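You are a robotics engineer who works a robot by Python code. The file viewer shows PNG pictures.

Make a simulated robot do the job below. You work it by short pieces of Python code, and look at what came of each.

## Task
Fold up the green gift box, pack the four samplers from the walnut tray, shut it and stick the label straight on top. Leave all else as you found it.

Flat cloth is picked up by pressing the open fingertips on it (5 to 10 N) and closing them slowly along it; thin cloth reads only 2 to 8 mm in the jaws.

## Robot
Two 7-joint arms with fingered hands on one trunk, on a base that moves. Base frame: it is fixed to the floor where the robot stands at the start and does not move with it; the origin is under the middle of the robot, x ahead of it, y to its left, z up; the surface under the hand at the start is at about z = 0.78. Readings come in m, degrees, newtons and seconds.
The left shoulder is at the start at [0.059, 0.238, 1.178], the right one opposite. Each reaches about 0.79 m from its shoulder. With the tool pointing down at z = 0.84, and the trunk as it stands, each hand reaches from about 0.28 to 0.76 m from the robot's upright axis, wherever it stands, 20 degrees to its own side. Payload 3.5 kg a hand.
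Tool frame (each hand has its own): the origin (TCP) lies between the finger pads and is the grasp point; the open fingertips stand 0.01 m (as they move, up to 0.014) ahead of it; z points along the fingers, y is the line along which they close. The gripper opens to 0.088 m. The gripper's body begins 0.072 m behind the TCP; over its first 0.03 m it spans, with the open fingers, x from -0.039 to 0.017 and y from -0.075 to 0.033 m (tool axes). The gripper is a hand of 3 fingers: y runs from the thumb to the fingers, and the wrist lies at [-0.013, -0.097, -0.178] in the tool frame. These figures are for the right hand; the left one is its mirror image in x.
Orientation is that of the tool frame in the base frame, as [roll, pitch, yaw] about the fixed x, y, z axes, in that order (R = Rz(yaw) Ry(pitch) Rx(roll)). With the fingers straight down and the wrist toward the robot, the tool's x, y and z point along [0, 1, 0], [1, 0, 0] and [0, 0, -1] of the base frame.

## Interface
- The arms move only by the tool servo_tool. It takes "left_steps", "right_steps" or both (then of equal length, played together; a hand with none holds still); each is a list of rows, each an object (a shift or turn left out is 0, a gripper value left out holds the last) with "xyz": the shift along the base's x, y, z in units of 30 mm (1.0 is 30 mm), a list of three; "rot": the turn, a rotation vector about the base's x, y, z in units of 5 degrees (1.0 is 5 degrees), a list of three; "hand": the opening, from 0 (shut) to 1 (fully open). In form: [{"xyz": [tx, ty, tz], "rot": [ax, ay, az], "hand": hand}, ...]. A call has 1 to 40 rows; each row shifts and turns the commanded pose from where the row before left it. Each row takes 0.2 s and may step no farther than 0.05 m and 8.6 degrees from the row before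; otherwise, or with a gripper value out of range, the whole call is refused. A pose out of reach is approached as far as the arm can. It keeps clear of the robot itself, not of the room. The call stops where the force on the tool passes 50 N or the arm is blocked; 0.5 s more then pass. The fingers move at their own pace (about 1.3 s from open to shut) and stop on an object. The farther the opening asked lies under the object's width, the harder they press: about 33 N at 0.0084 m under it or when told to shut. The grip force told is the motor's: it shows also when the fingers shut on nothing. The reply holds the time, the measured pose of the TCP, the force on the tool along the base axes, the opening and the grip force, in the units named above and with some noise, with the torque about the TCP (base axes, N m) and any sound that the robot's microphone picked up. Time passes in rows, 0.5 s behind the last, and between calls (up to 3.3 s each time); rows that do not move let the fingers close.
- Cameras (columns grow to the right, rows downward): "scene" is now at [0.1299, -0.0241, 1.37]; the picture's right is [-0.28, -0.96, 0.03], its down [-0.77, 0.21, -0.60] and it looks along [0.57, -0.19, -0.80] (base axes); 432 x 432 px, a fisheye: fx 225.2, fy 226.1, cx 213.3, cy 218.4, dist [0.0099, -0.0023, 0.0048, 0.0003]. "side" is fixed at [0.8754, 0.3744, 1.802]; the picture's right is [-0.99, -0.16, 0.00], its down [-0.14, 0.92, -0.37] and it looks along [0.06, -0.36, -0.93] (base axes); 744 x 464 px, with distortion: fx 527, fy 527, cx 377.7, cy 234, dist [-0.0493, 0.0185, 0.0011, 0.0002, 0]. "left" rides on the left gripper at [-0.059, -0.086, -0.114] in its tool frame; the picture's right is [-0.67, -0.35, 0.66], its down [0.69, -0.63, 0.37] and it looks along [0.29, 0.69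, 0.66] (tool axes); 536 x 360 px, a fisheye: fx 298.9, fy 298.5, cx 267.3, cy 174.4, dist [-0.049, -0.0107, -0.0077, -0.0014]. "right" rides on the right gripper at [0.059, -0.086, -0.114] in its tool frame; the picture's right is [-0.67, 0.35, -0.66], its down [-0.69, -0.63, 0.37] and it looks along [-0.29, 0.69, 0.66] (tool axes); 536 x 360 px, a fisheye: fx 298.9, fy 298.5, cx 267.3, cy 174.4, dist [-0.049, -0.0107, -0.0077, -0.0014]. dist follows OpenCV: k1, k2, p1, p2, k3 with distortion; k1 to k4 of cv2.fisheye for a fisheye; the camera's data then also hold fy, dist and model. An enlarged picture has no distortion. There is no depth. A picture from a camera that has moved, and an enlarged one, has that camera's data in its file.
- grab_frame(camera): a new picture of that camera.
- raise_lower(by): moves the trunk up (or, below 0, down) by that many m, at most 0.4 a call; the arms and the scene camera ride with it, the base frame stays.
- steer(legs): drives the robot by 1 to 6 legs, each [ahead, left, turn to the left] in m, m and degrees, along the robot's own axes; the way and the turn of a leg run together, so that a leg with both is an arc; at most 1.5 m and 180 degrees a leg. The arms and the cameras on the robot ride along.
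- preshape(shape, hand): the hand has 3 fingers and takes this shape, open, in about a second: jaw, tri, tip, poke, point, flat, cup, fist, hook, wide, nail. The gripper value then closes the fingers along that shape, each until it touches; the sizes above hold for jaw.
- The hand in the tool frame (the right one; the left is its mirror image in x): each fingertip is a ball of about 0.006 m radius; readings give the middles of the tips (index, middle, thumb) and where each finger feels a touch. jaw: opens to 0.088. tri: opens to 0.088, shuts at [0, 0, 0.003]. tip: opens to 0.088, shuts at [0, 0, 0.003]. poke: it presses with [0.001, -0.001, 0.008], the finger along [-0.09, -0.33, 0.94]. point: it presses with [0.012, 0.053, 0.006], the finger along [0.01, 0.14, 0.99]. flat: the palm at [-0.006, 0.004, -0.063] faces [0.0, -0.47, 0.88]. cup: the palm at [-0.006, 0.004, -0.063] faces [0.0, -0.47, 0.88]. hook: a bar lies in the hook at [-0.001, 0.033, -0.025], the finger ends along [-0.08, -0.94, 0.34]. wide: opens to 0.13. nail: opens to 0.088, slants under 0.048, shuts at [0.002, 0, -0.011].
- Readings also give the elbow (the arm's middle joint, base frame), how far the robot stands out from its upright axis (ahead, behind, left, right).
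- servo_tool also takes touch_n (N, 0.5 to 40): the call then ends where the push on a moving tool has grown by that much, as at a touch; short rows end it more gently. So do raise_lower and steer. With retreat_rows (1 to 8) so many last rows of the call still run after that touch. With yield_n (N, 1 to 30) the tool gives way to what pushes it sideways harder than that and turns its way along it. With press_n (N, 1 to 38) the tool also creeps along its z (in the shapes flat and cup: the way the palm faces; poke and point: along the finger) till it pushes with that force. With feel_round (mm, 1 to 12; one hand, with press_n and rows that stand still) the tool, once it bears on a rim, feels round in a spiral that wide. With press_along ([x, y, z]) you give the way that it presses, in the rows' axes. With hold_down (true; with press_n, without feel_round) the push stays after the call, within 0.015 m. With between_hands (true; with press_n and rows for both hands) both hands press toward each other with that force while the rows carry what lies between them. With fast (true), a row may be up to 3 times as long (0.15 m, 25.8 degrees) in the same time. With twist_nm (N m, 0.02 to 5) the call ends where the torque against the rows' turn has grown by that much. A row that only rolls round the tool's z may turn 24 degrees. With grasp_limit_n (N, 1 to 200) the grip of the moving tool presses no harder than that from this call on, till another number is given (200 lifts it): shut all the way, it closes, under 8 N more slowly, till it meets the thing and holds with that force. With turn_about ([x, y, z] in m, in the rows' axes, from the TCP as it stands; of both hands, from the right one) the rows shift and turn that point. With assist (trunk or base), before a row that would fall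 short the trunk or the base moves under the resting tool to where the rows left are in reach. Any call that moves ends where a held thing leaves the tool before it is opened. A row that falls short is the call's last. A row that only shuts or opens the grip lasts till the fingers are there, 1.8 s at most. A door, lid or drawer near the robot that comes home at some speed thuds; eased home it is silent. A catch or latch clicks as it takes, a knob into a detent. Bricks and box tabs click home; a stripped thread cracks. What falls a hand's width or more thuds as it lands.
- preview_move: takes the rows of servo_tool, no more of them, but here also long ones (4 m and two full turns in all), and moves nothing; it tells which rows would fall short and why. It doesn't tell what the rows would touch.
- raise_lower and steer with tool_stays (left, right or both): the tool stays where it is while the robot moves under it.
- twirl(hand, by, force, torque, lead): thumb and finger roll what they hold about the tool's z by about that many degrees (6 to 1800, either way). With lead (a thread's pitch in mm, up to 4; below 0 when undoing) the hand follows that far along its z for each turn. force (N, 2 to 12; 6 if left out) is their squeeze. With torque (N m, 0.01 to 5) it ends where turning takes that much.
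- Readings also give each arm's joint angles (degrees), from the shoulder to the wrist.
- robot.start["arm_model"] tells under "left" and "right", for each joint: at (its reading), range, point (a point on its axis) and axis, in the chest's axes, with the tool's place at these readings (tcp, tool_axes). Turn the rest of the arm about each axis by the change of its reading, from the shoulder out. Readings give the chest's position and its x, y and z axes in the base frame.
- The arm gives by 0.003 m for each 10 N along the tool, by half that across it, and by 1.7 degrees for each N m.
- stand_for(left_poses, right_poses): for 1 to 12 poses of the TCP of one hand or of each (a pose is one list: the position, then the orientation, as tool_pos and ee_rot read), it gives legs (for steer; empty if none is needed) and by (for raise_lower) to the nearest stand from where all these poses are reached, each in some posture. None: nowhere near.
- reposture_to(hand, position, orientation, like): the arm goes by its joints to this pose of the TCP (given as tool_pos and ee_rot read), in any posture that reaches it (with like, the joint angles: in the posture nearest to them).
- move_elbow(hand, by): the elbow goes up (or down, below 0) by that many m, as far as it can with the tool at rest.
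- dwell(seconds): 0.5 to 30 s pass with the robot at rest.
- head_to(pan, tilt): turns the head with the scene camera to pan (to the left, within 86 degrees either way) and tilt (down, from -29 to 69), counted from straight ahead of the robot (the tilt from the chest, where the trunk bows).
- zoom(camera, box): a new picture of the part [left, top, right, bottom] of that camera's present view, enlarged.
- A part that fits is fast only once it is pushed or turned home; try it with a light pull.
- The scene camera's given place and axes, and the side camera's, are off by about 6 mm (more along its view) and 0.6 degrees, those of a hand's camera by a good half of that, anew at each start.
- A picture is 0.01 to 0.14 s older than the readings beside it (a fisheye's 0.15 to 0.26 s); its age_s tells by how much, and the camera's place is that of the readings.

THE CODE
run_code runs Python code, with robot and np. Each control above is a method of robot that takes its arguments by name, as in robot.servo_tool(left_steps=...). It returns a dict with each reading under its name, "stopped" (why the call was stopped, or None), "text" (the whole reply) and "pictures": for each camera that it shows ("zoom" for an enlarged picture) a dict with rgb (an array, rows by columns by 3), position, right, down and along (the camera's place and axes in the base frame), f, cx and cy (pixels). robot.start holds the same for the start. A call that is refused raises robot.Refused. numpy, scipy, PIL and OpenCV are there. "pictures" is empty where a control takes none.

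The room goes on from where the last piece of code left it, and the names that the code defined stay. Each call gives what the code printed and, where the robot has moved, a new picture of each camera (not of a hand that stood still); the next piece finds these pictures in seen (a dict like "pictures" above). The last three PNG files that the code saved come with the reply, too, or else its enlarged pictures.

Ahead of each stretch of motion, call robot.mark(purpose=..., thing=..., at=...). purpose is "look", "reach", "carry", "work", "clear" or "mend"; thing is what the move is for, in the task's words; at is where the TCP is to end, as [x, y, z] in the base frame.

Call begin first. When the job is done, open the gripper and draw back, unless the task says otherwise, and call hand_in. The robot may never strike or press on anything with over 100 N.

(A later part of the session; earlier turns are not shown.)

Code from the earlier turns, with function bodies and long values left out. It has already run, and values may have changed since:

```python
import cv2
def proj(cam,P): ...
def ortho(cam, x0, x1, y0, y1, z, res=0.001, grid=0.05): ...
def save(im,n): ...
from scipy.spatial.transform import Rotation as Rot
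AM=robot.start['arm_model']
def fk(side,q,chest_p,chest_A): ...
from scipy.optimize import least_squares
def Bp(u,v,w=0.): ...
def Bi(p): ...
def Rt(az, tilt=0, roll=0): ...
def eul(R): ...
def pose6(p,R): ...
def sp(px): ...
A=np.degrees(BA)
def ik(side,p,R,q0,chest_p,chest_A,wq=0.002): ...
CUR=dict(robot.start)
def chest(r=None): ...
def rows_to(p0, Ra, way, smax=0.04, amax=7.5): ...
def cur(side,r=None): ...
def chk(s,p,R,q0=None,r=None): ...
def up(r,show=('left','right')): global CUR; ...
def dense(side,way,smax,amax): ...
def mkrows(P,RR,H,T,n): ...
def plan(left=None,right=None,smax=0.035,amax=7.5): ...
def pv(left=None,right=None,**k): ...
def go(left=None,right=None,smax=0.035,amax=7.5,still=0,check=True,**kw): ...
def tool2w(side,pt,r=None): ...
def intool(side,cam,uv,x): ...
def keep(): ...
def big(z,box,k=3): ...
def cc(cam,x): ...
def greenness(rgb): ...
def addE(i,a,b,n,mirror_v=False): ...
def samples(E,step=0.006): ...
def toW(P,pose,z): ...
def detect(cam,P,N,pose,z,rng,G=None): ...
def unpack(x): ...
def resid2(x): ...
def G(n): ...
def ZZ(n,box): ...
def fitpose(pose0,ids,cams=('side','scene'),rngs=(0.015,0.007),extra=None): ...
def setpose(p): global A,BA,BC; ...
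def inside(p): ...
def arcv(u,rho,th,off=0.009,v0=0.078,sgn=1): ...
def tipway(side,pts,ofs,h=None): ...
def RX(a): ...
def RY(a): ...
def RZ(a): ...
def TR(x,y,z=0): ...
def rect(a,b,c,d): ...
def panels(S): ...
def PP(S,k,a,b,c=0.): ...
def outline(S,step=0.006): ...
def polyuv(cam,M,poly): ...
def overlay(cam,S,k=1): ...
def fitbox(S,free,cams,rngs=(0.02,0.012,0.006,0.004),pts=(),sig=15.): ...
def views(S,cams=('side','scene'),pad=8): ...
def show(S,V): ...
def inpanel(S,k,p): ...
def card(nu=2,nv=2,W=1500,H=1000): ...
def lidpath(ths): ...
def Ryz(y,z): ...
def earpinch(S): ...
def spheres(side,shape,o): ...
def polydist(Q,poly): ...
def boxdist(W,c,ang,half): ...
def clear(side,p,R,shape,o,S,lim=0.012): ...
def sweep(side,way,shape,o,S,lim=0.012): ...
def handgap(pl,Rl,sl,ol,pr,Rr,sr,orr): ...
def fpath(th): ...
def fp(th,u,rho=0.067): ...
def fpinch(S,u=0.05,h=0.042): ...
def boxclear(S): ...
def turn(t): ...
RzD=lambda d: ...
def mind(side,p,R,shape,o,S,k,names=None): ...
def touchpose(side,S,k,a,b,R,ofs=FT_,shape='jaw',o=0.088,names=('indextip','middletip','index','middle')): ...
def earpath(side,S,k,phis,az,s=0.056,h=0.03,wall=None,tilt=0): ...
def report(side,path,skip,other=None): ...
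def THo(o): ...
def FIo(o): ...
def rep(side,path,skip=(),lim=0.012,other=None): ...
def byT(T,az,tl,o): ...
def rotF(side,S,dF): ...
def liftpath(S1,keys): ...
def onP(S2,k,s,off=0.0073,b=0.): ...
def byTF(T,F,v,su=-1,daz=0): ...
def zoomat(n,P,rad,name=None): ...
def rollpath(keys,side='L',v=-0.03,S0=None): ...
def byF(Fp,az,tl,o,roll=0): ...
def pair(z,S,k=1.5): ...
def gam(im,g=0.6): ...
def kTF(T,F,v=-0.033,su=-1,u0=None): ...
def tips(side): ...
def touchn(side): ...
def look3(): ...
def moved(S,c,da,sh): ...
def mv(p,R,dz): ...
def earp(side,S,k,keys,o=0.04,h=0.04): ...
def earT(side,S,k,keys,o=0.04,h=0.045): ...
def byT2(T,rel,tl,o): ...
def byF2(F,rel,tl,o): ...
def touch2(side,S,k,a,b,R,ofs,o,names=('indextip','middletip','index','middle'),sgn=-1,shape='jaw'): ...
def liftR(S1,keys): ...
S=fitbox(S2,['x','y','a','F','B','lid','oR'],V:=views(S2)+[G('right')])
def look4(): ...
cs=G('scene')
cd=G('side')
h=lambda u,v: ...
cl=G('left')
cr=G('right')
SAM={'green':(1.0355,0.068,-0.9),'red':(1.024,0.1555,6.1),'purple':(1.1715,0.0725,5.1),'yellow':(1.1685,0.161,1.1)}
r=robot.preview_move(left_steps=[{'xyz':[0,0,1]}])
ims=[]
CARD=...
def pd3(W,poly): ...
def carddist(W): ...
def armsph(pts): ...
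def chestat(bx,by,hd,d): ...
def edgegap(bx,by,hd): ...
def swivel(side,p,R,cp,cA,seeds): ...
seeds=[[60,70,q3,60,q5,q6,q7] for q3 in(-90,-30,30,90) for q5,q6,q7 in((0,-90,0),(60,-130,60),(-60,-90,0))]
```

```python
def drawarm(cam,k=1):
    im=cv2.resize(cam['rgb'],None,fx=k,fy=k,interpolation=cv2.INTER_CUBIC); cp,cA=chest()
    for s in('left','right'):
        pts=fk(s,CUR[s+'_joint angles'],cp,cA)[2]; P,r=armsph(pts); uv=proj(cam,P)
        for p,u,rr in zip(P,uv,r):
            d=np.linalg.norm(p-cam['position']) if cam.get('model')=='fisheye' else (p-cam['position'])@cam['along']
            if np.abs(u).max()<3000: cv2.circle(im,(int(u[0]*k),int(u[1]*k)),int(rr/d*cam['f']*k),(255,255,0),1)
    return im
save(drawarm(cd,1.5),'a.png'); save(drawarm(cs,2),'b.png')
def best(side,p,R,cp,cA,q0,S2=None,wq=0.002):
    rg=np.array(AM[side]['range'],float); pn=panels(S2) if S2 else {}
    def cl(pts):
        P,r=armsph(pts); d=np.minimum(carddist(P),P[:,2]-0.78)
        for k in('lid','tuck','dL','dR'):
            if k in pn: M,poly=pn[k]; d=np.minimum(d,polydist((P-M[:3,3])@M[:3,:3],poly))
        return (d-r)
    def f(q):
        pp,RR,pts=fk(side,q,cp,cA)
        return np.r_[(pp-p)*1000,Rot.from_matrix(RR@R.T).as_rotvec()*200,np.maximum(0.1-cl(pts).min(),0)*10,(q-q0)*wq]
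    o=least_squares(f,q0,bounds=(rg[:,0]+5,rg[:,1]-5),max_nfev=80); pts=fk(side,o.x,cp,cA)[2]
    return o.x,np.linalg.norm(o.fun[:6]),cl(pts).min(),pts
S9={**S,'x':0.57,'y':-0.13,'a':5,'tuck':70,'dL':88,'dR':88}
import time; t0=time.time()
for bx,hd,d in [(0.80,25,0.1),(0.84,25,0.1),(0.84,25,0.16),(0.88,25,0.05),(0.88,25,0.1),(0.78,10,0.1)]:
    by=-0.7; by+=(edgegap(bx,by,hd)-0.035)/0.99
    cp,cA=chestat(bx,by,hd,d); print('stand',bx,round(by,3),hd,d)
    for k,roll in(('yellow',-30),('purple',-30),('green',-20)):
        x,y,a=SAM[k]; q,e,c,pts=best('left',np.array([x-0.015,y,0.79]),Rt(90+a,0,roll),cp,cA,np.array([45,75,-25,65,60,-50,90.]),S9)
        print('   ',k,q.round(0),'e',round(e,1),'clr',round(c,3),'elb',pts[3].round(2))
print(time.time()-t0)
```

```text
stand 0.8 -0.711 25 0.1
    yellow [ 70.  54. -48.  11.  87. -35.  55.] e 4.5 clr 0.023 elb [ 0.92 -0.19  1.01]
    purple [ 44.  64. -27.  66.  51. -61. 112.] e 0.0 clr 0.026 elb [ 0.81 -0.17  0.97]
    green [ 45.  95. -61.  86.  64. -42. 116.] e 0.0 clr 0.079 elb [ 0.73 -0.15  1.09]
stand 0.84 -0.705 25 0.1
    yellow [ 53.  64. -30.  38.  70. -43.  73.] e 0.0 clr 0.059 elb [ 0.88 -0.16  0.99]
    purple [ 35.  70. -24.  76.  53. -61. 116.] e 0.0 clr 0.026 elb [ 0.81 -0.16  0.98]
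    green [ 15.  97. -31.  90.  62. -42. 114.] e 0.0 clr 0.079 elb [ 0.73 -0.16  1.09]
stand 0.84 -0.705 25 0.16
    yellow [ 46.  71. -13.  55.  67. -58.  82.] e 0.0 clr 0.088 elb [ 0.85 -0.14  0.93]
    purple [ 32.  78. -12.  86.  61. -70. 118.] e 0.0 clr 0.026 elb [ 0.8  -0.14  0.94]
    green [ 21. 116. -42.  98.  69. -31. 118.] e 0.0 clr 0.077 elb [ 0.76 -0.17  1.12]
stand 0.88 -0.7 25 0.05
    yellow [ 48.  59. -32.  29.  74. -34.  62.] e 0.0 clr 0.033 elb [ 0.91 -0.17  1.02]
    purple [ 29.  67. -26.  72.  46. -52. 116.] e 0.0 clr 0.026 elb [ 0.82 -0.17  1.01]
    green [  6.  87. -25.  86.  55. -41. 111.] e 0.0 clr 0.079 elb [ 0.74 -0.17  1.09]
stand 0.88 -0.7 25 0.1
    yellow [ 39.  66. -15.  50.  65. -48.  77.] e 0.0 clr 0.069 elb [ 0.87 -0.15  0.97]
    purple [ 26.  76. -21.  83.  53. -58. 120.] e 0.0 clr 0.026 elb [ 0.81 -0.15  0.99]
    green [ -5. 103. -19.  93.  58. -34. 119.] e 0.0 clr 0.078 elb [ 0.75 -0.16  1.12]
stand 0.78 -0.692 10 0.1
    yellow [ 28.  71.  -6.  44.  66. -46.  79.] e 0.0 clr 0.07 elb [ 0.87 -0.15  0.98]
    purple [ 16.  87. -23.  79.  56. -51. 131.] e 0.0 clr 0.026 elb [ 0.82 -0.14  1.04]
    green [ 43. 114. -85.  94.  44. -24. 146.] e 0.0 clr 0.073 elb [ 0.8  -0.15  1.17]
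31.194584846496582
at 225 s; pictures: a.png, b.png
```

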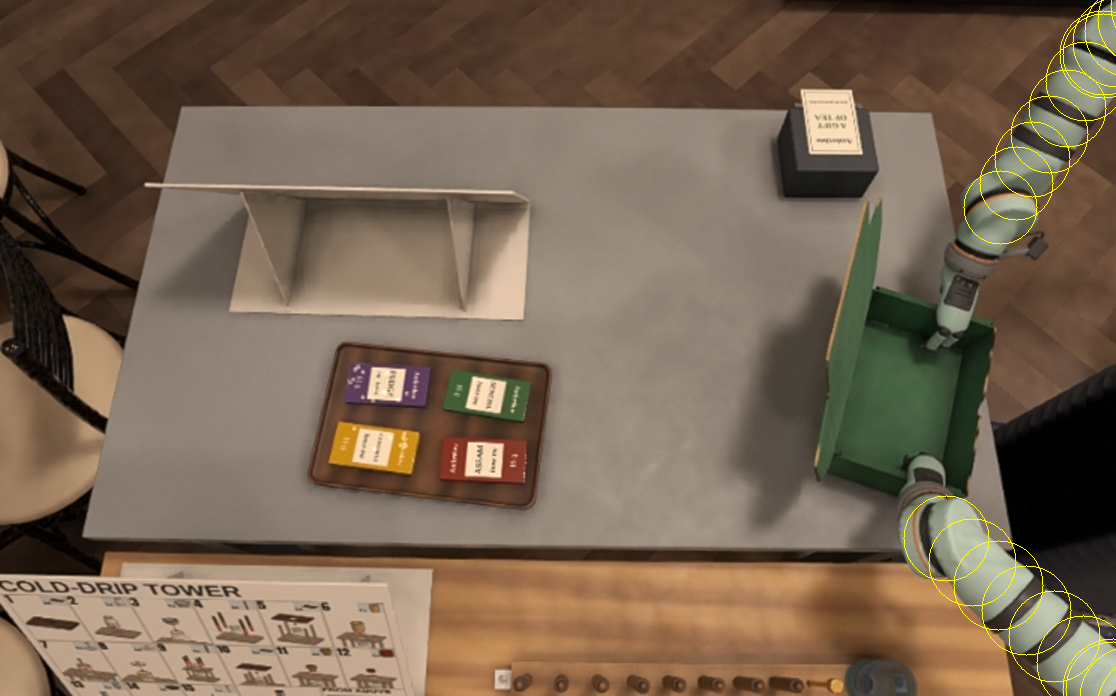

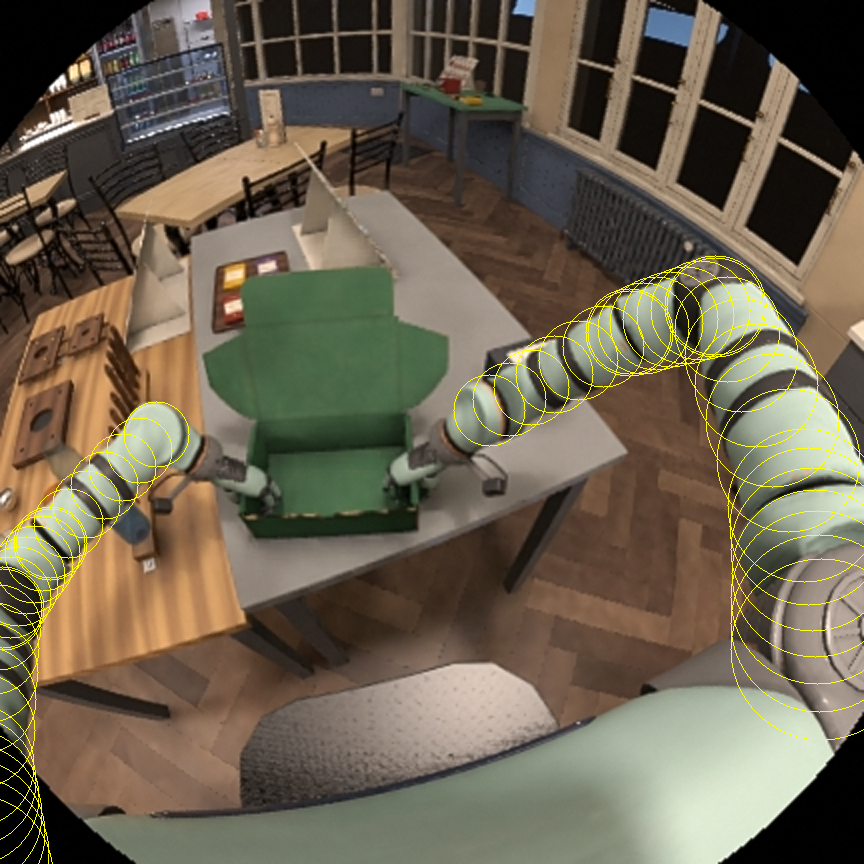

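```python
print(CUR['left_joint angles'],CUR['right_joint angles'],CUR['left_fingertips'],CUR['left_opening'],CUR['right_opening'],A,Bp(0,0,0))
V=views(S); S=fitbox(S,['lid','B'],V,(0.008,0.005,0.004)); show(S,V)
```

```text
[52.2, 39.1, -53.8, 76.0, 116.5, -78.2, -48.0] [90.3, 48.5, -121.2, 97.5, -39.3, 9.2, 112.7] [[-0.0045, 0.0046, 0.001], [0.0092, 0.006, 0.0009], [0.0005, -0.01, 0.0021]] 0.0089 0.0106 -101.3 [ 0.4872 -0.0035  0.78  ]
{'lid': -16.4, 'B': 86.2} sd [0.2 0.2] n 342 med 0.91
at 225 s; pictures: v0.png, v1.png
```

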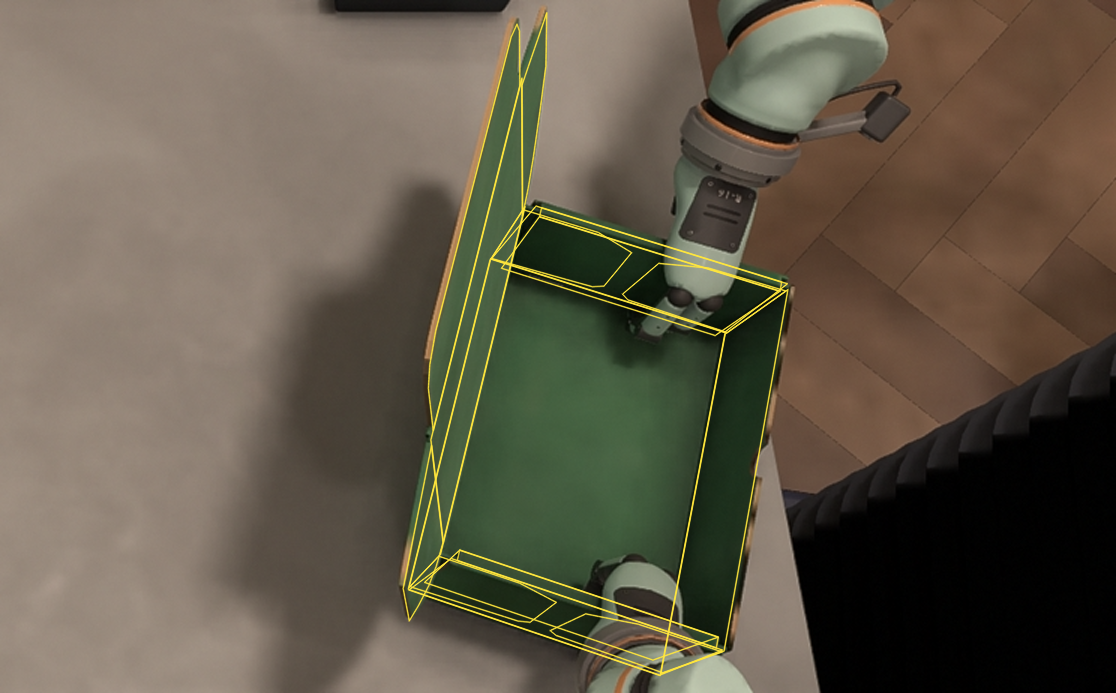

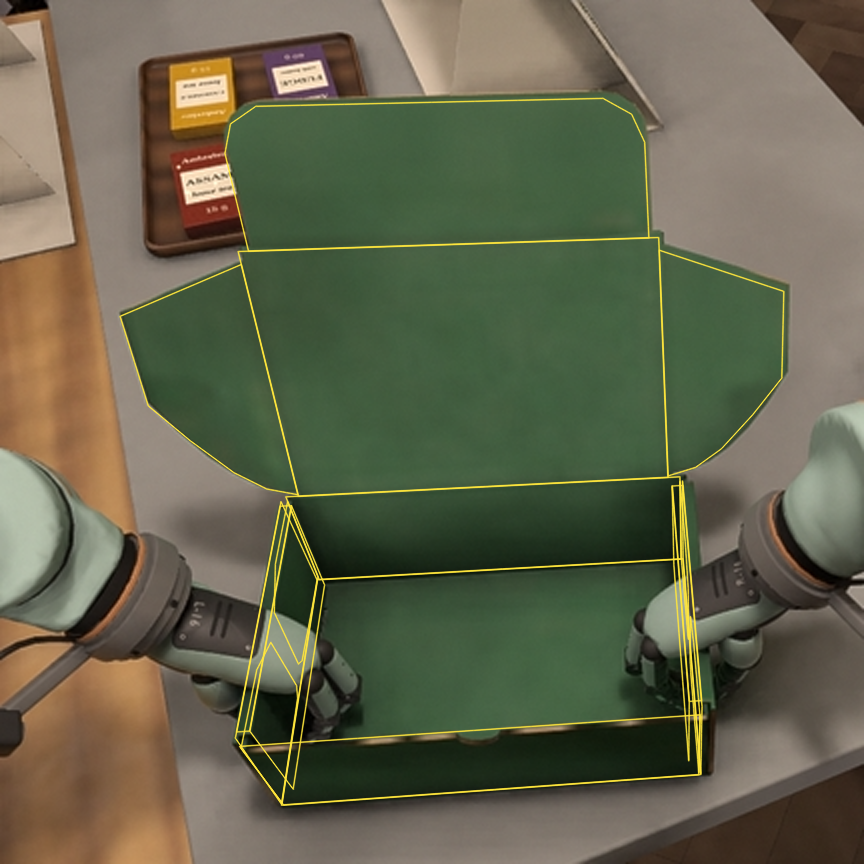

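```python
S['y']=-0.002; S.update(dL=0,dR=0,tuck=0); setpose([S['x'],S['y'],np.radians(S['a'])])
def lidfr(S):
    M=panels(S)['lid'][0]; return M[:3,3],M[:3,0],M[:3,1],M[:3,2]   # origin,u,l,n(inner)
def flapR(S,sg,pit,psi):
    o,eu,el,en=lidfr(S); i=-sg*eu; h=np.cos(np.radians(psi))*i-np.sin(np.radians(psi))*en; y=-np.cos(np.radians(psi))*en-np.sin(np.radians(psi))*i
    z=np.cos(np.radians(pit))*h-np.sin(np.radians(pit))*el
    return np.stack([np.cross(y,z),y,z],1)
def flappath(side,S,sg,pit=25,d=0.054,l=0.072):
    k='dL' if sg<0 else 'dR'; out=[]
    for al,de,o,psi in [(0,0,0.004,0),(17,9,0.016,0),(40,8,0.036,0),(65,5,0.056,0),(90,0,0.064,5),(115,-6,0.064,10),(138,-10,0.064,12),(157,-13,0.064,12),(174,-16,0.064,12)]:
        S2={**S,k:al,'lid':S['lid']+de}; R=flapR(S,sg,pit,psi)
        p=touch2(side,S2,k,sg*d,l,R,THo(o),o,names=('thumbtip','thumb'),sgn=-1); out.append((p,R,o,S2))
    return out
def rep2(side,path,skip=(),lim=0.012,q=None,ch=None):
    q=q if q is not None else CUR[side+'_joint angles']; cp,cA=ch or chest(); oth='right' if side=='left' else 'left'
    for p,R,o,S2 in path:
        q,e,a,pts=ik(side,p,R,q,cp,cA)
        g=handgap(p,R,'jaw',o,*cur('right'),'jaw',0.003)[2] if side=='left' else handgap(*cur('left'),'jaw',0.003,p,R,'jaw',o)[2]
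        print('T',Bi(p+R@THo(o)).round(3),'o',round(o,3),'ik',round(e,3),q.round(0),'elb',pts[3].round(2),{a+'/'+b:round(v*1000) for (a,b),v in clear(side,p,R,'jaw',o,S2,lim).items() if (a,b) not in skip},g)
    return q
FP=flappath('left',S,-1)
pl,Rl=cur('left'); R0_=FP[0][1]; o_,eu,el,en=lidfr(S)
from scipy.spatial.transform import Slerp
def mid(Ra,Rb,t): return Slerp([0,1],Rot.from_matrix([Ra,Rb]))(t).as_matrix()
APP=[(pl+[0,0,0.1],Rl,0.028,S),(Bp(-0.19,0.02,0.14),mid(Rl,R0_,0.6),0.004,S),(FP[0][0]-eu*0.04+en*0.02,R0_,0.004,S),(FP[0][0]-eu*0.037-en*0.012,R0_,0.004,S),(FP[0][0]-eu*0.008-en*0.012,R0_,0.004,S)]
rep2('left',APP+FP)
```

```text
T [-0.135 -0.033  0.11 ] o 0.028 ik 0.0 [ 60.  47. -53.  86. 125. -84. -36.] elb [0.29 0.4  1.08] {} 0.166
T [-0.194  0.013  0.139] o 0.004 ik 0.0 [ 60.  48. -50.  58. 149. -82.  -3.] elb [0.29 0.4  1.08] {} 0.272
T [-0.204  0.105  0.148] o 0.004 ik 0.0 [ 68.  36. -53.  29. 154. -76.  25.] elb [0.32 0.34 1.09] {} 0.315
T [-0.201  0.135  0.137] o 0.004 ik 0.011 [ 73.  28. -54.  11. 156. -78.  19.] elb [0.34 0.29 1.1 ] {} 0.322
T [-0.172  0.135  0.137] o 0.004 ik 0.006 [ 74.  26. -56.  11. 158. -77.  20.] elb [0.34 0.28 1.1 ] {} 0.297
T [-0.164  0.123  0.141] o 0.004 ik 0.0 [ 72.  30. -57.  21. 157. -74.  22.] elb [0.34 0.3  1.09] {'thumb/dL': 0, 'thumbtip/dL': 0} 0.286
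T [-0.165  0.09   0.151] o 0.016 ik 0.0 [ 66.  42. -60.  47. 152. -62.  28.] elb [0.31 0.37 1.09] {'thumb/dL': 0, 'thumbtip/dL': 0} 0.275
T [-0.157  0.07   0.156] o 0.036 ik 0.0 [ 64.  45. -61.  54. 150. -58.  30.] elb [0.3  0.38 1.09] {'thumb/dL': 6, 'thumbtip/dL': 0} 0.263
T [-0.141  0.058  0.161] o 0.056 ik 0.0 [ 64.  45. -62.  58. 148. -54.  31.] elb [0.3  0.38 1.09] {'thumbtip/dL': 0} 0.247
T [-0.119  0.057  0.165] o 0.064 ik 0.0 [ 66.  48. -67.  67. 140. -42.  38.] elb [0.3  0.39 1.1 ] {'thumbtip/dL': 0} 0.229
T [-0.095  0.068  0.167] o 0.064 ik 0.0 [ 71.  49. -75.  72. 133. -31.  47.] elb [0.31 0.39 1.12] {'thumbtip/dL': 0} 0.213
T [-0.076  0.083  0.163] o 0.064 ik 0.0 [ 74.  45. -79.  69. 130. -27.  51.] elb [0.32 0.37 1.12] {'index/lid': 10, 'index/dL': 10, 'thumbtip/dL': 0} 0.201
T [-0.064  0.098  0.155] o 0.064 ik 0.0 [ 74.  41. -77.  63. 131. -29.  49.] elb [0.33 0.35 1.11] {'palm/lid': 7, 'index/lid': 3, 'middle/lid': 12, 'palm/dL': 7, 'index/dL': 3, 'middle/dL': 12, 'thumbtip/dL': 0} 0.197
T [-0.058  0.114  0.146] o 0.064 ik 0.0 [ 73.  35. -74.  55. 133. -32.  45.] elb [0.33 0.32 1.1 ] {'palm/lid': 2, 'index/lid': 10, 'thumbtip/lid': 6, 'palm/dL': 2, 'index/dL': 10, 'thumbtip/dL': 0} 0.197
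at 225 s; pictures: none, as the robot has not moved
```

```python
def flappath(side,S,sg,tab,d=0.053,l=0.072):
    k='dL' if sg<0 else 'dR'; out=[]
    for al,de,o,psi,pit in tab:
        S2={**S,k:al,'lid':S['lid']+de}; R=flapR(S,sg,pit,psi)
        p=touch2(side,S2,k,sg*d,l,R,THo(o),o,names=('thumbtip','thumb'),sgn=-1); out.append((p,R,o,S2))
    return out
TAB=[(0,0,0.004,9,25),(17,9,0.016,6,25),(40,8,0.036,3,25),(65,5,0.056,2,23),(90,0,0.064,2,20),(115,-6,0.064,2,18),(138,-10,0.064,2,15),(157,-13,0.064,2,15),(174,-16,0.064,2,15)]
FP=flappath('left',S,-1,TAB); R0_=FP[0][1]
APP=[(pl+[0,0,0.1],Rl,0.028,S),(Bp(-0.19,0.02,0.14),mid(Rl,R0_,0.6),0.004,S),(FP[0][0]-eu*0.04+en*0.02,R0_,0.004,S),(FP[0][0]-eu*0.031-en*0.004,R0_,0.004,S),(FP[0][0]-eu*0.016-en*0.008,R0_,0.004,S),(FP[0][0]-en*0.006,R0_,0.004,S)]
rep2('left',APP+FP)
W=lambda P:[(p,R,o/0.088) for p,R,o,_ in P]
sweep('left',W(APP)[0:],'jaw',0.004,{k:v for k,v in S.items()},0.008)
pv(left=W(APP+FP))
```

```text
T [-0.135 -0.033  0.11 ] o 0.028 ik 0.0 [ 60.  47. -53.  86. 125. -84. -36.] elb [0.29 0.4  1.08] {} 0.166
T [-0.193  0.012  0.139] o 0.004 ik 0.0 [ 57.  52. -50.  66. 144. -72.  -1.] elb [0.27 0.42 1.08] {} 0.272
T [-0.203  0.112  0.145] o 0.004 ik 0.0 [ 65.  44. -58.  47. 145. -56.  32.] elb [0.31 0.38 1.09] {} 0.316
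T [-0.194  0.135  0.137] o 0.004 ik 0.0 [ 68.  36. -57.  32. 147. -61.  28.] elb [0.33 0.33 1.09] {} 0.316
T [-0.179  0.138  0.136] o 0.004 ik 0.0 [ 69.  35. -58.  34. 146. -59.  28.] elb [0.33 0.33 1.09] {} 0.304
T [-0.163  0.136  0.136] o 0.004 ik 0.0 [ 68.  36. -59.  39. 144. -55.  31.] elb [0.32 0.34 1.09] {'thumb/dL': 4, 'thumbtip/dL': 11} 0.29
T [-0.163  0.131  0.138] o 0.004 ik 0.0 [ 67.  39. -60.  44. 143. -53.  32.] elb [0.32 0.35 1.09] {'thumb/dL': 0, 'thumbtip/dL': 5} 0.288
T [-0.164  0.093  0.151] o 0.016 ik 0.0 [ 64.  46. -60.  57. 143. -51.  35.] elb [0.3  0.39 1.09] {'thumb/dL': 0, 'thumbtip/dL': 0} 0.276
T [-0.156  0.071  0.155] o 0.036 ik 0.0 [ 63.  46. -59.  59. 144. -53.  34.] elb [0.3  0.39 1.09] {'thumb/dL': 4, 'thumbtip/dL': 0} 0.263
T [-0.14   0.059  0.16 ] o 0.056 ik 0.0 [ 62.  46. -59.  61. 144. -51.  34.] elb [0.3  0.39 1.08] {'thumb/dL': 12, 'thumbtip/dL': 0} 0.246
T [-0.119  0.058  0.165] o 0.064 ik 0.0 [ 62.  44. -59.  62. 144. -48.  35.] elb [0.3  0.38 1.08] {'thumbtip/dL': 0} 0.229
T [-0.096  0.069  0.167] o 0.064 ik 0.0 [ 62.  41. -59.  61. 143. -46.  35.] elb [0.3  0.37 1.07] {'thumbtip/dL': 0} 0.213
T [-0.077  0.083  0.162] o 0.064 ik 0.0 [ 63.  36. -57.  55. 145. -46.  33.] elb [0.31 0.34 1.06] {'index/lid': 11, 'index/dL': 11, 'thumbtip/dL': 0} 0.202
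T [-0.065  0.099  0.155] o 0.064 ik 0.0 [ 64.  31. -56.  47. 146. -48.  30.] elb [0.32 0.32 1.06] {'palm/lid': 6, 'index/lid': 10, 'palm/dL': 6, 'index/dL': 10, 'thumbtip/dL': 0} 0.197
T [-0.058  0.114  0.146] o 0.064 ik 0.0 [ 67.  24. -54.  34. 148. -53.  26.] elb [0.33 0.28 1.06] {'palm/lid': 10, 'thumb/lid': 10, 'thumbtip/lid': 6, 'palm/dL': 10, 'thumb/dL': 10, 'thumbtip/dL': 0} 0.198
left {'indextip/base': (-1, np.float64(0.0)), 'middletip/base': (-1, np.float64(0.0)), 'thumbtip/base': (1, np.float64(0.0)), 'palm/eFL': (-7, np.float64(0.0)), 'index/eFL': (7, np.float64(0.0)), 'indextip/eFL': (2, np.float64(0.0)), 'middle/eFL': (7, np.float64(0.0)), 'middletip/eFL': (2, np.float64(0.0)), 'thumb/eFL': (4, np.float64(0.0)), 'thumbtip/eFL': (-3, np.float64(0.0)), 'palm/oL': (-10, np.float64(0.0)), 'indextip/oL': (3, np.float64(0.0)), 'middletip/oL': (3, np.float64(0.0)), 'thumb/oL': (3, np.float64(0.5)), 'thumbtip/oL': (-4, np.float64(0.7)), 'palm/sL': (-13, np.float64(0.0)), 'palm/iL': (-14, np.float64(0.0)), 'index/iL': (2, np.float64(0.0)), 'indextip/iL': (-4, np.float64(0.0)), 'middle/iL': (2, np.float64(0.0)), 'middletip/iL': (-4, np.float64(0.0)), 'thumbtip/iL': (3, np.float64(0.7)), 'indextip/table': (2, np.float64(0.0)), 'middletip/table': (2, np.float64(0.0)), 'thumbtip/table': (3, np.float64(0.0)), 'index/sL': (2, np.float64(0.6)), 'middle/sL': (2, np.float64(0.6)), 'thumb/sL': (3, np.float64(0.5)), 'thumbtip/sL': (-4, np.float64(0.7)), 'indextip/sL': (-3, np.float64(0.7)), 'middletip/sL': (-3, np.float64(0.7)), 'thumb/dL': (4, np.float64(6.0))}
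every row is in reach
left fingertips at the last pose, as now bent (base frame): [[0.653, 0.029, 0.902], [0.65, 0.033, 0.89], [0.638, 0.032, 0.904]]
at 225 s; pictures: scene, side
```

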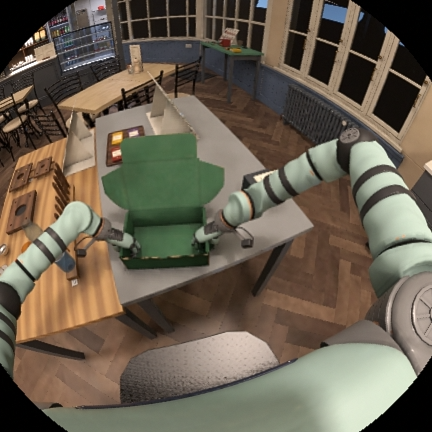

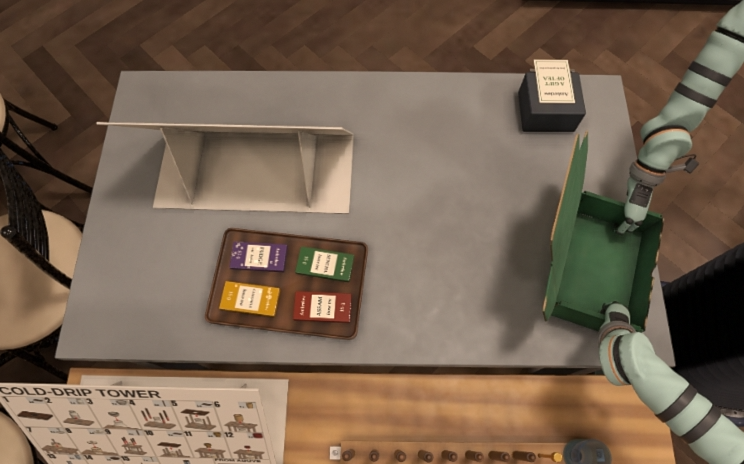

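```python
robot.mark(purpose='work',thing='green gift box',at=CUR['right_tool_pos'])
r=up(robot.servo_tool(right_steps=[{'hand':0.0},{},{}],press_n=34,hold_down=True,grasp_limit_n=25))
robot.mark(purpose='reach',thing='left dust flap of the gift box',at=APP[-1][0].tolist())
pl,Rl=cur('left')
off=np.array([0,0,0.0075])
w=[(pl+off*0.7,Rl,0.03/0.088,2),(pl+off+[0,0,0.095],Rl,0.03/0.088)]+[(p+off,R,o/0.088) for p,R,o,_ in APP[1:3]]
r=go(left=w,smax=0.035,amax=8)
print(Bi(APP[2][0]).round(4))
```

```text
t 225.8 stopped: None
   left_mean force : [3.43, -2.72, 24.08]
   left_still pressing with : 26
   left_touch : [[-0.0053, 0.0027, 0.0033], [0.0089, 0.0015, 0.001], [0.0, -0.0074, 0.0016]]
   right_mean force : [-1.51, -3.51, 31.08]
   right_still pressing with : 34
   right_touch : [[0.0053, 0.0037, 0.0039], [-0.009, 0.004, 0.0009], [-0.0005, -0.0057, 0.0022]]
   right joints allow a turn about the tool's z of : [110.0, -270.0]
   left [0.4778, 0.1176, 0.791] box [-0.1153 -0.0334  0.011 ] rot [-179.0, -0.1, -11.4] F [4.6, -2.2, 24.3] open 0.0089 grip 24.8 q [52.2, 39.1, -53.8, 75.9, 116.5, -78.3, -48.0]
   right [0.4387, -0.1095, 0.7918] box [ 0.1151 -0.0272  0.0118] rot [-179.9, 0.1, 168.6] F [-1.7, -3.2, 33.2] open 0.0081 grip 25.0 q [90.2, 48.3, -121.2, 97.2, -39.2, 9.4, 112.6]
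t 231.1 stopped: None
   right_still pressing with : 34
   right_touch : [[0.006, 0.0041, 0.0041], [-0.01, 0.003, 0.0011], [-0.0015, -0.0075, 0.0017]]
   left joints allow a turn about the tool's z of : [30.0, -50.0]
   left [0.6463, 0.1822, 0.9188] box [-0.2116  0.1192  0.1388] rot [-144.0, 56.4, 120.1] F [0.6, -0.9, 1.0] open 0.0048 grip 0.1 q [62.0, 45.5, -54.0, 51.1, 140.0, -54.5, 33.4]
[-0.2059  0.1195  0.1432]
at 231 s; pictures: scene, left, side
```

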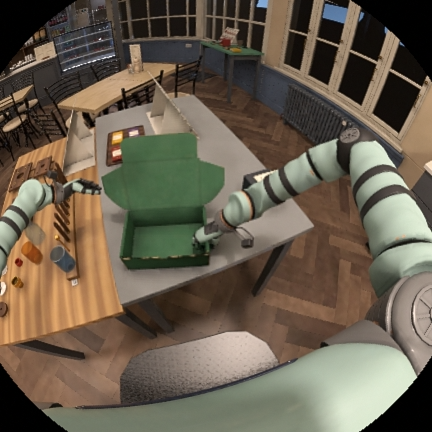

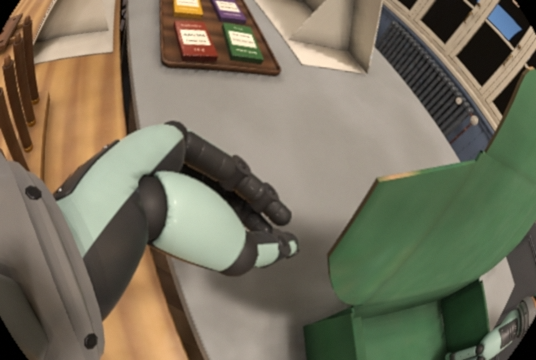

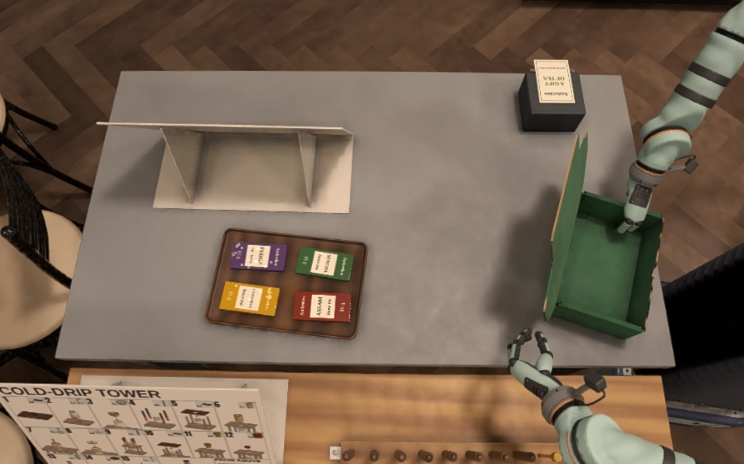

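```python
ztray=zoomat('left',(1.1,0.12,0.79),0.19); save(ztray['rgb'],'t.png')
V=views(S,('side','scene'))+[G('left')]; S1=fitbox(S,['x','y','a','lid','rx','ry'],V,(0.008,0.005,0.004))
save(overlay(V[0],S1,1.5),'a.png'); save(overlay(V[2],S1,2),'b.png')
```

```text
{'x': 0.4879, 'y': 0.0011, 'a': -101.2, 'lid': -17.8, 'rx': 0.8, 'ry': 0.5} sd [0.  0.  0.  0.2 0.1 0.1] n 524 med 0.68
at 231 s; pictures: t.png, a.png, b.png
```

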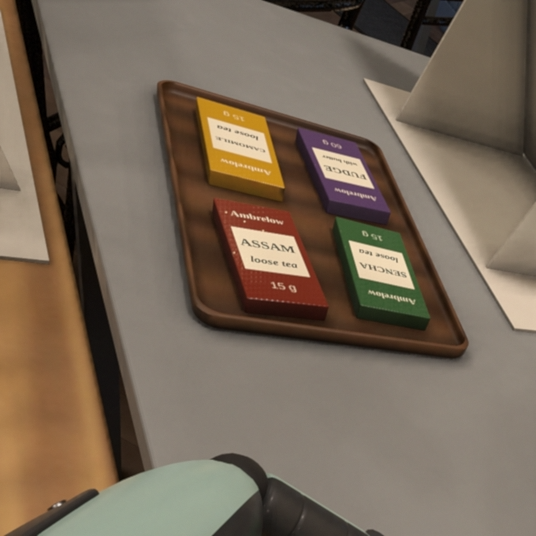

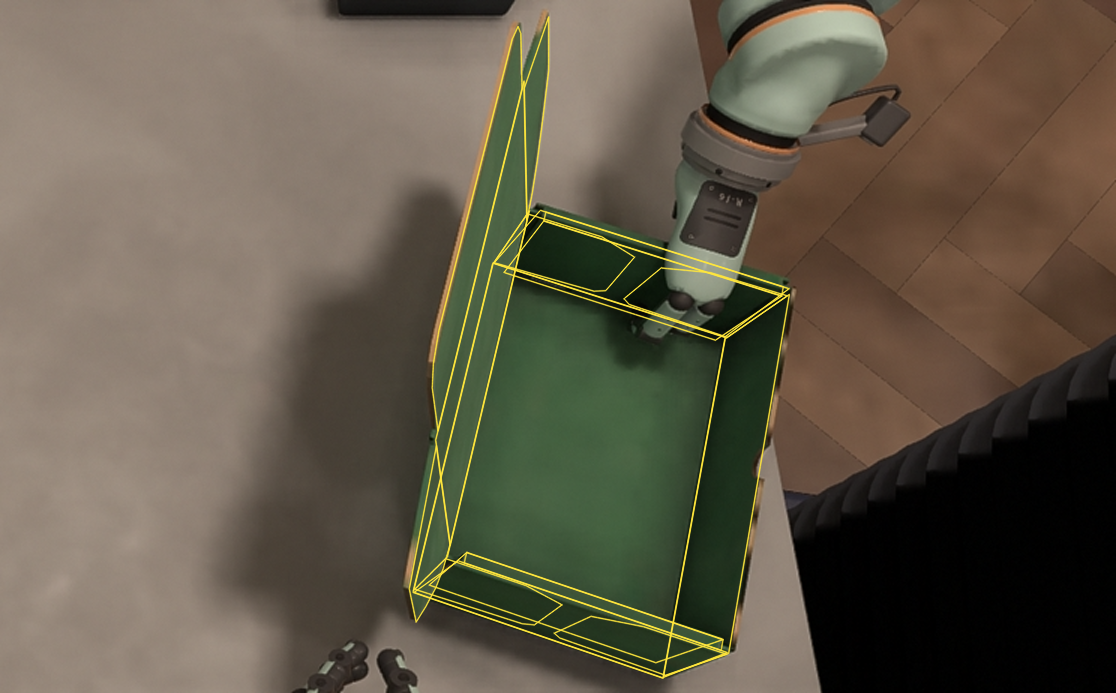

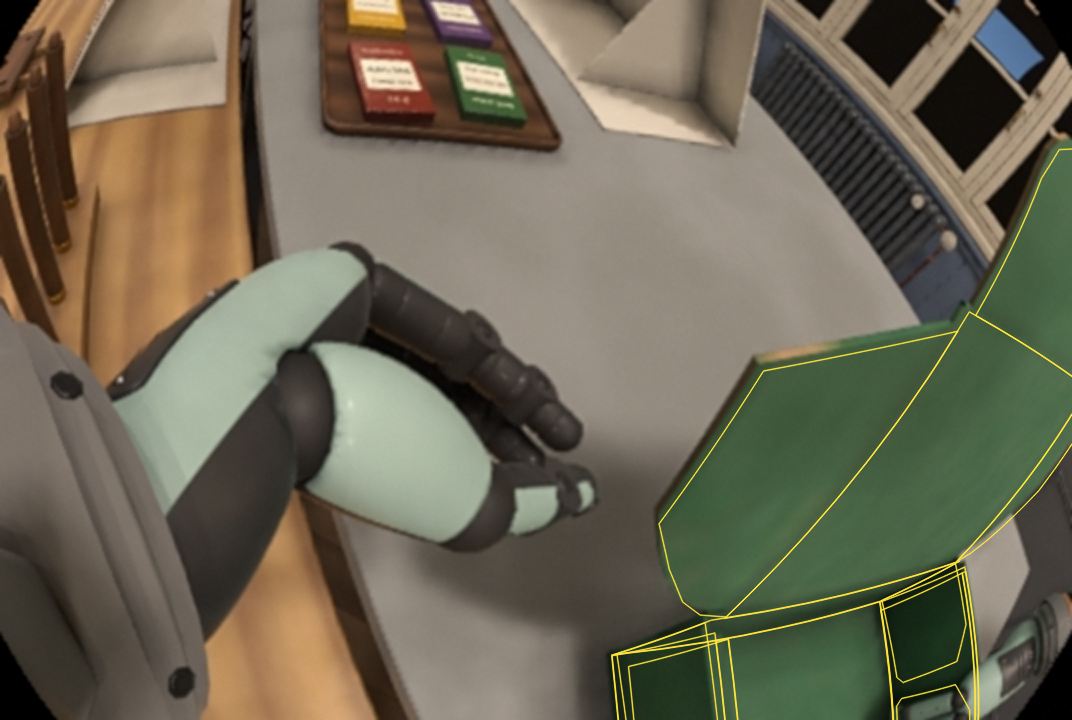

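```python
S.update(y=-0.0005,lid=-17.3,a=-101.2); o_,eu,el,en=lidfr(S)
FP=flappath('left',S,-1,TAB); R0_=FP[0][1]
APP2=[(FP[0][0]-eu*0.031-en*0.004,R0_,0.004,S),(FP[0][0]-eu*0.016-en*0.008,R0_,0.004,S),(FP[0][0]-en*0.006,R0_,0.004,S)]
robot.mark(purpose='work',thing='left dust flap of the gift box',at=FP[-1][0].tolist())
r=go(left=W(APP2+FP[:5]),smax=0.014,amax=6)
print(tips('left'),touchn('left'),Bi(FP[4][0]+FP[4][1]@THo(0.064)).round(4))
V=views(FP[4][3],('side','scene'))+[G('left')]; S1=fitbox(FP[4][3],['x','y','a','lid','dL'],V,(0.012,0.008,0.005,0.004))
save(overlay(V[0],S1,1.5),'a.png'); save(overlay(V[2],S1,2),'b.png')
```

```text
t 233.8 stopped: None
   left_touch : [None, None, [0.0025, -0.0526, 0.0048]]
   right_still pressing with : 34
   right_touch : [[0.0069, 0.0047, 0.0042], [-0.0095, 0.0039, 0.0011], [-0.0013, -0.0075, 0.0012]]
   left joints allow a turn about the tool's z of : [50.0, -70.0]
   left [0.6051, 0.0963, 0.9307] box [-0.1193  0.0957  0.1507] rot [-132.1, 60.2, 125.1] F [2.4, 0.7, 0.2] open 0.0673 grip 0.1 q [60.4, 44.3, -56.0, 64.1, 138.9, -48.6, 39.5]
[[-0.1164  0.1326  0.1401]
 [-0.1211  0.1259  0.1279]
 [-0.1159  0.0498  0.1693]] [None, None, (array([-0.1135,  0.0455,  0.1663]), array([ 0.0024, -0.0043, -0.003 ]))] [-0.1204  0.0593  0.1654]
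{'x': 0.4841, 'y': 0.0026, 'a': -99.6, 'lid': -14.8, 'dL': 76.2} sd [0.  0.  0.1 0.2 3.1] n 324 med 0.55
at 234 s; pictures: scene, left, side, a.png, b.png
```

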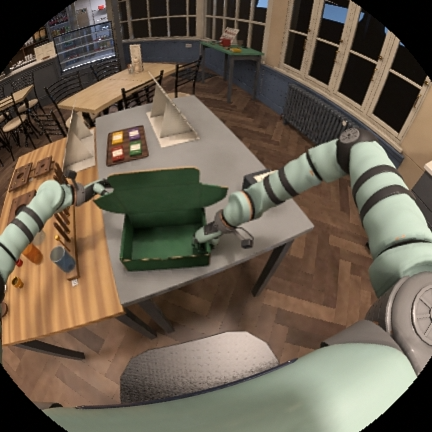

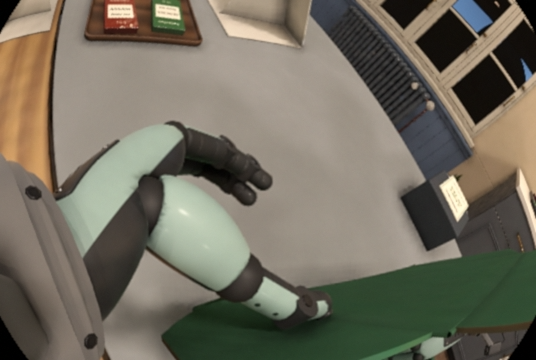

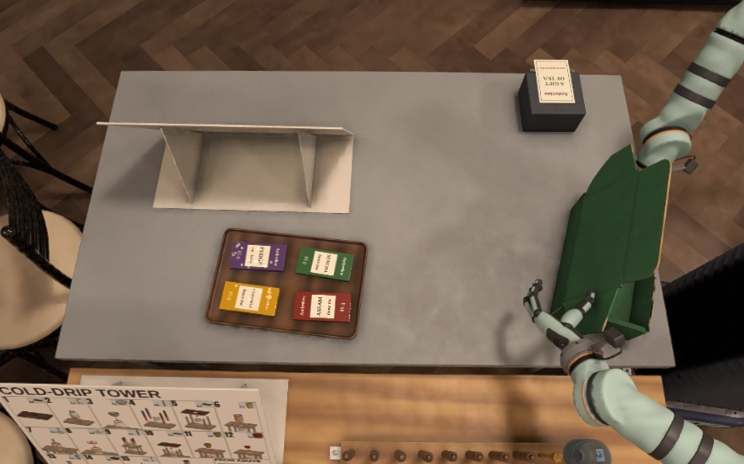

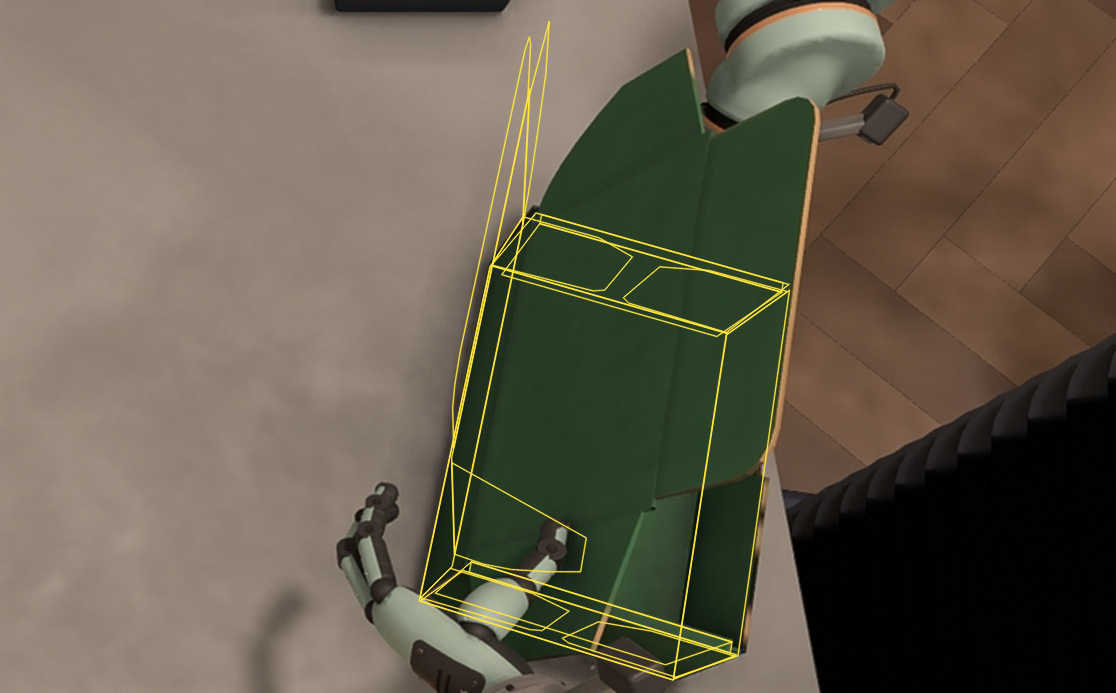

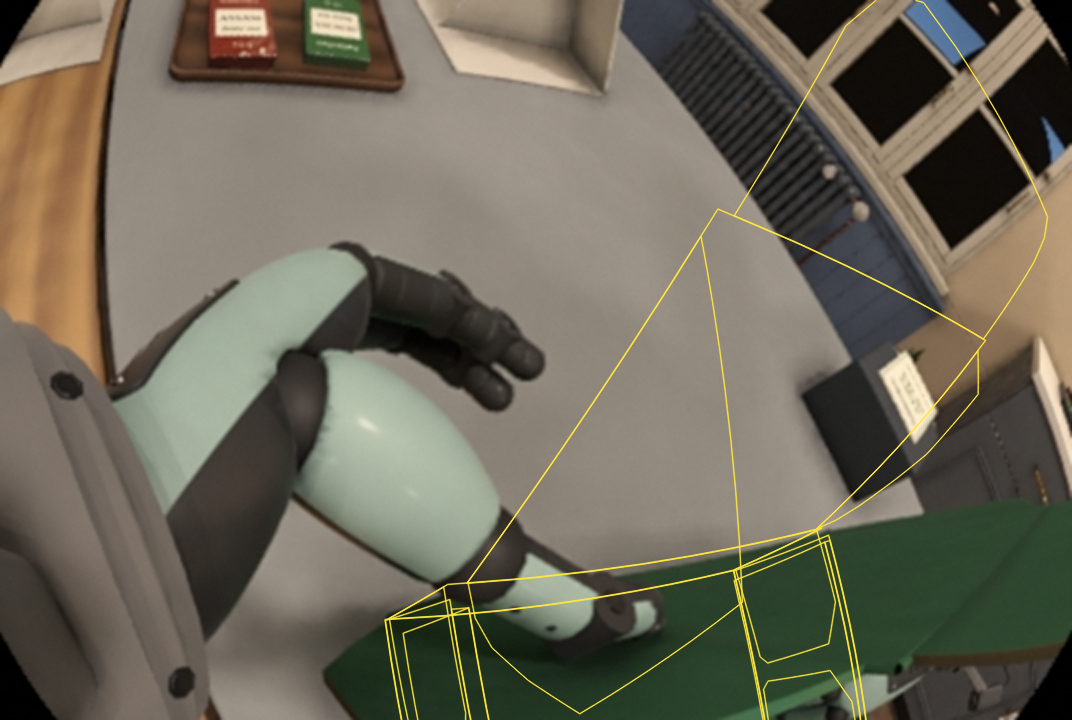

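```python
S1={**S,'lid':32,'dL':8}
V=views(S1,('side','scene'))+[G('left'),G('right')]; S1=fitbox(S1,['lid','dL','dR','tuck'],V,(0.02,0.012,0.008,0.005)); S1=fitbox(S1,['x','y','a','B','lid','dL','dR','tuck'],V,(0.008,0.005,0.004))
save(np.vstack([overlay(V[0],S1,1.44)[:, :1072],overlay(V[2],S1,2)[:, :1071+1][:, :overlay(V[0],S1,1.44).shape[1]]]),'a.png') if False else save(overlay(V[0],S1,1.5),'a.png')
save(overlay(V[1],S1,2),'b.png'); save(np.vstack([overlay(V[2],S1,1.5),overlay(V[3],S1,1.5)]),'c.png')
p,R=cur('left'); print(inpanel(S1,'lid',p+R@np.array(CUR['left_touch'][2])))
```

```text
{'lid': 20.0, 'dL': 17.7, 'dR': 4.0, 'tuck': 16.6} sd [0.1 0.4 0.3 0.7] n 583 med 1.57
{'x': 0.4841, 'y': -0.0013, 'a': -99.2, 'B': 89.3, 'lid': 15.0, 'dL': 6.4, 'dR': 4.9, 'tuck': 13.2} sd [0.  0.  0.  0.1 0.2 0.4 0.3 0.6] n 655 med 0.6
[-0.11167519  0.09059711  0.00305169]
at 234 s; pictures: a.png, b.png, c.png
```

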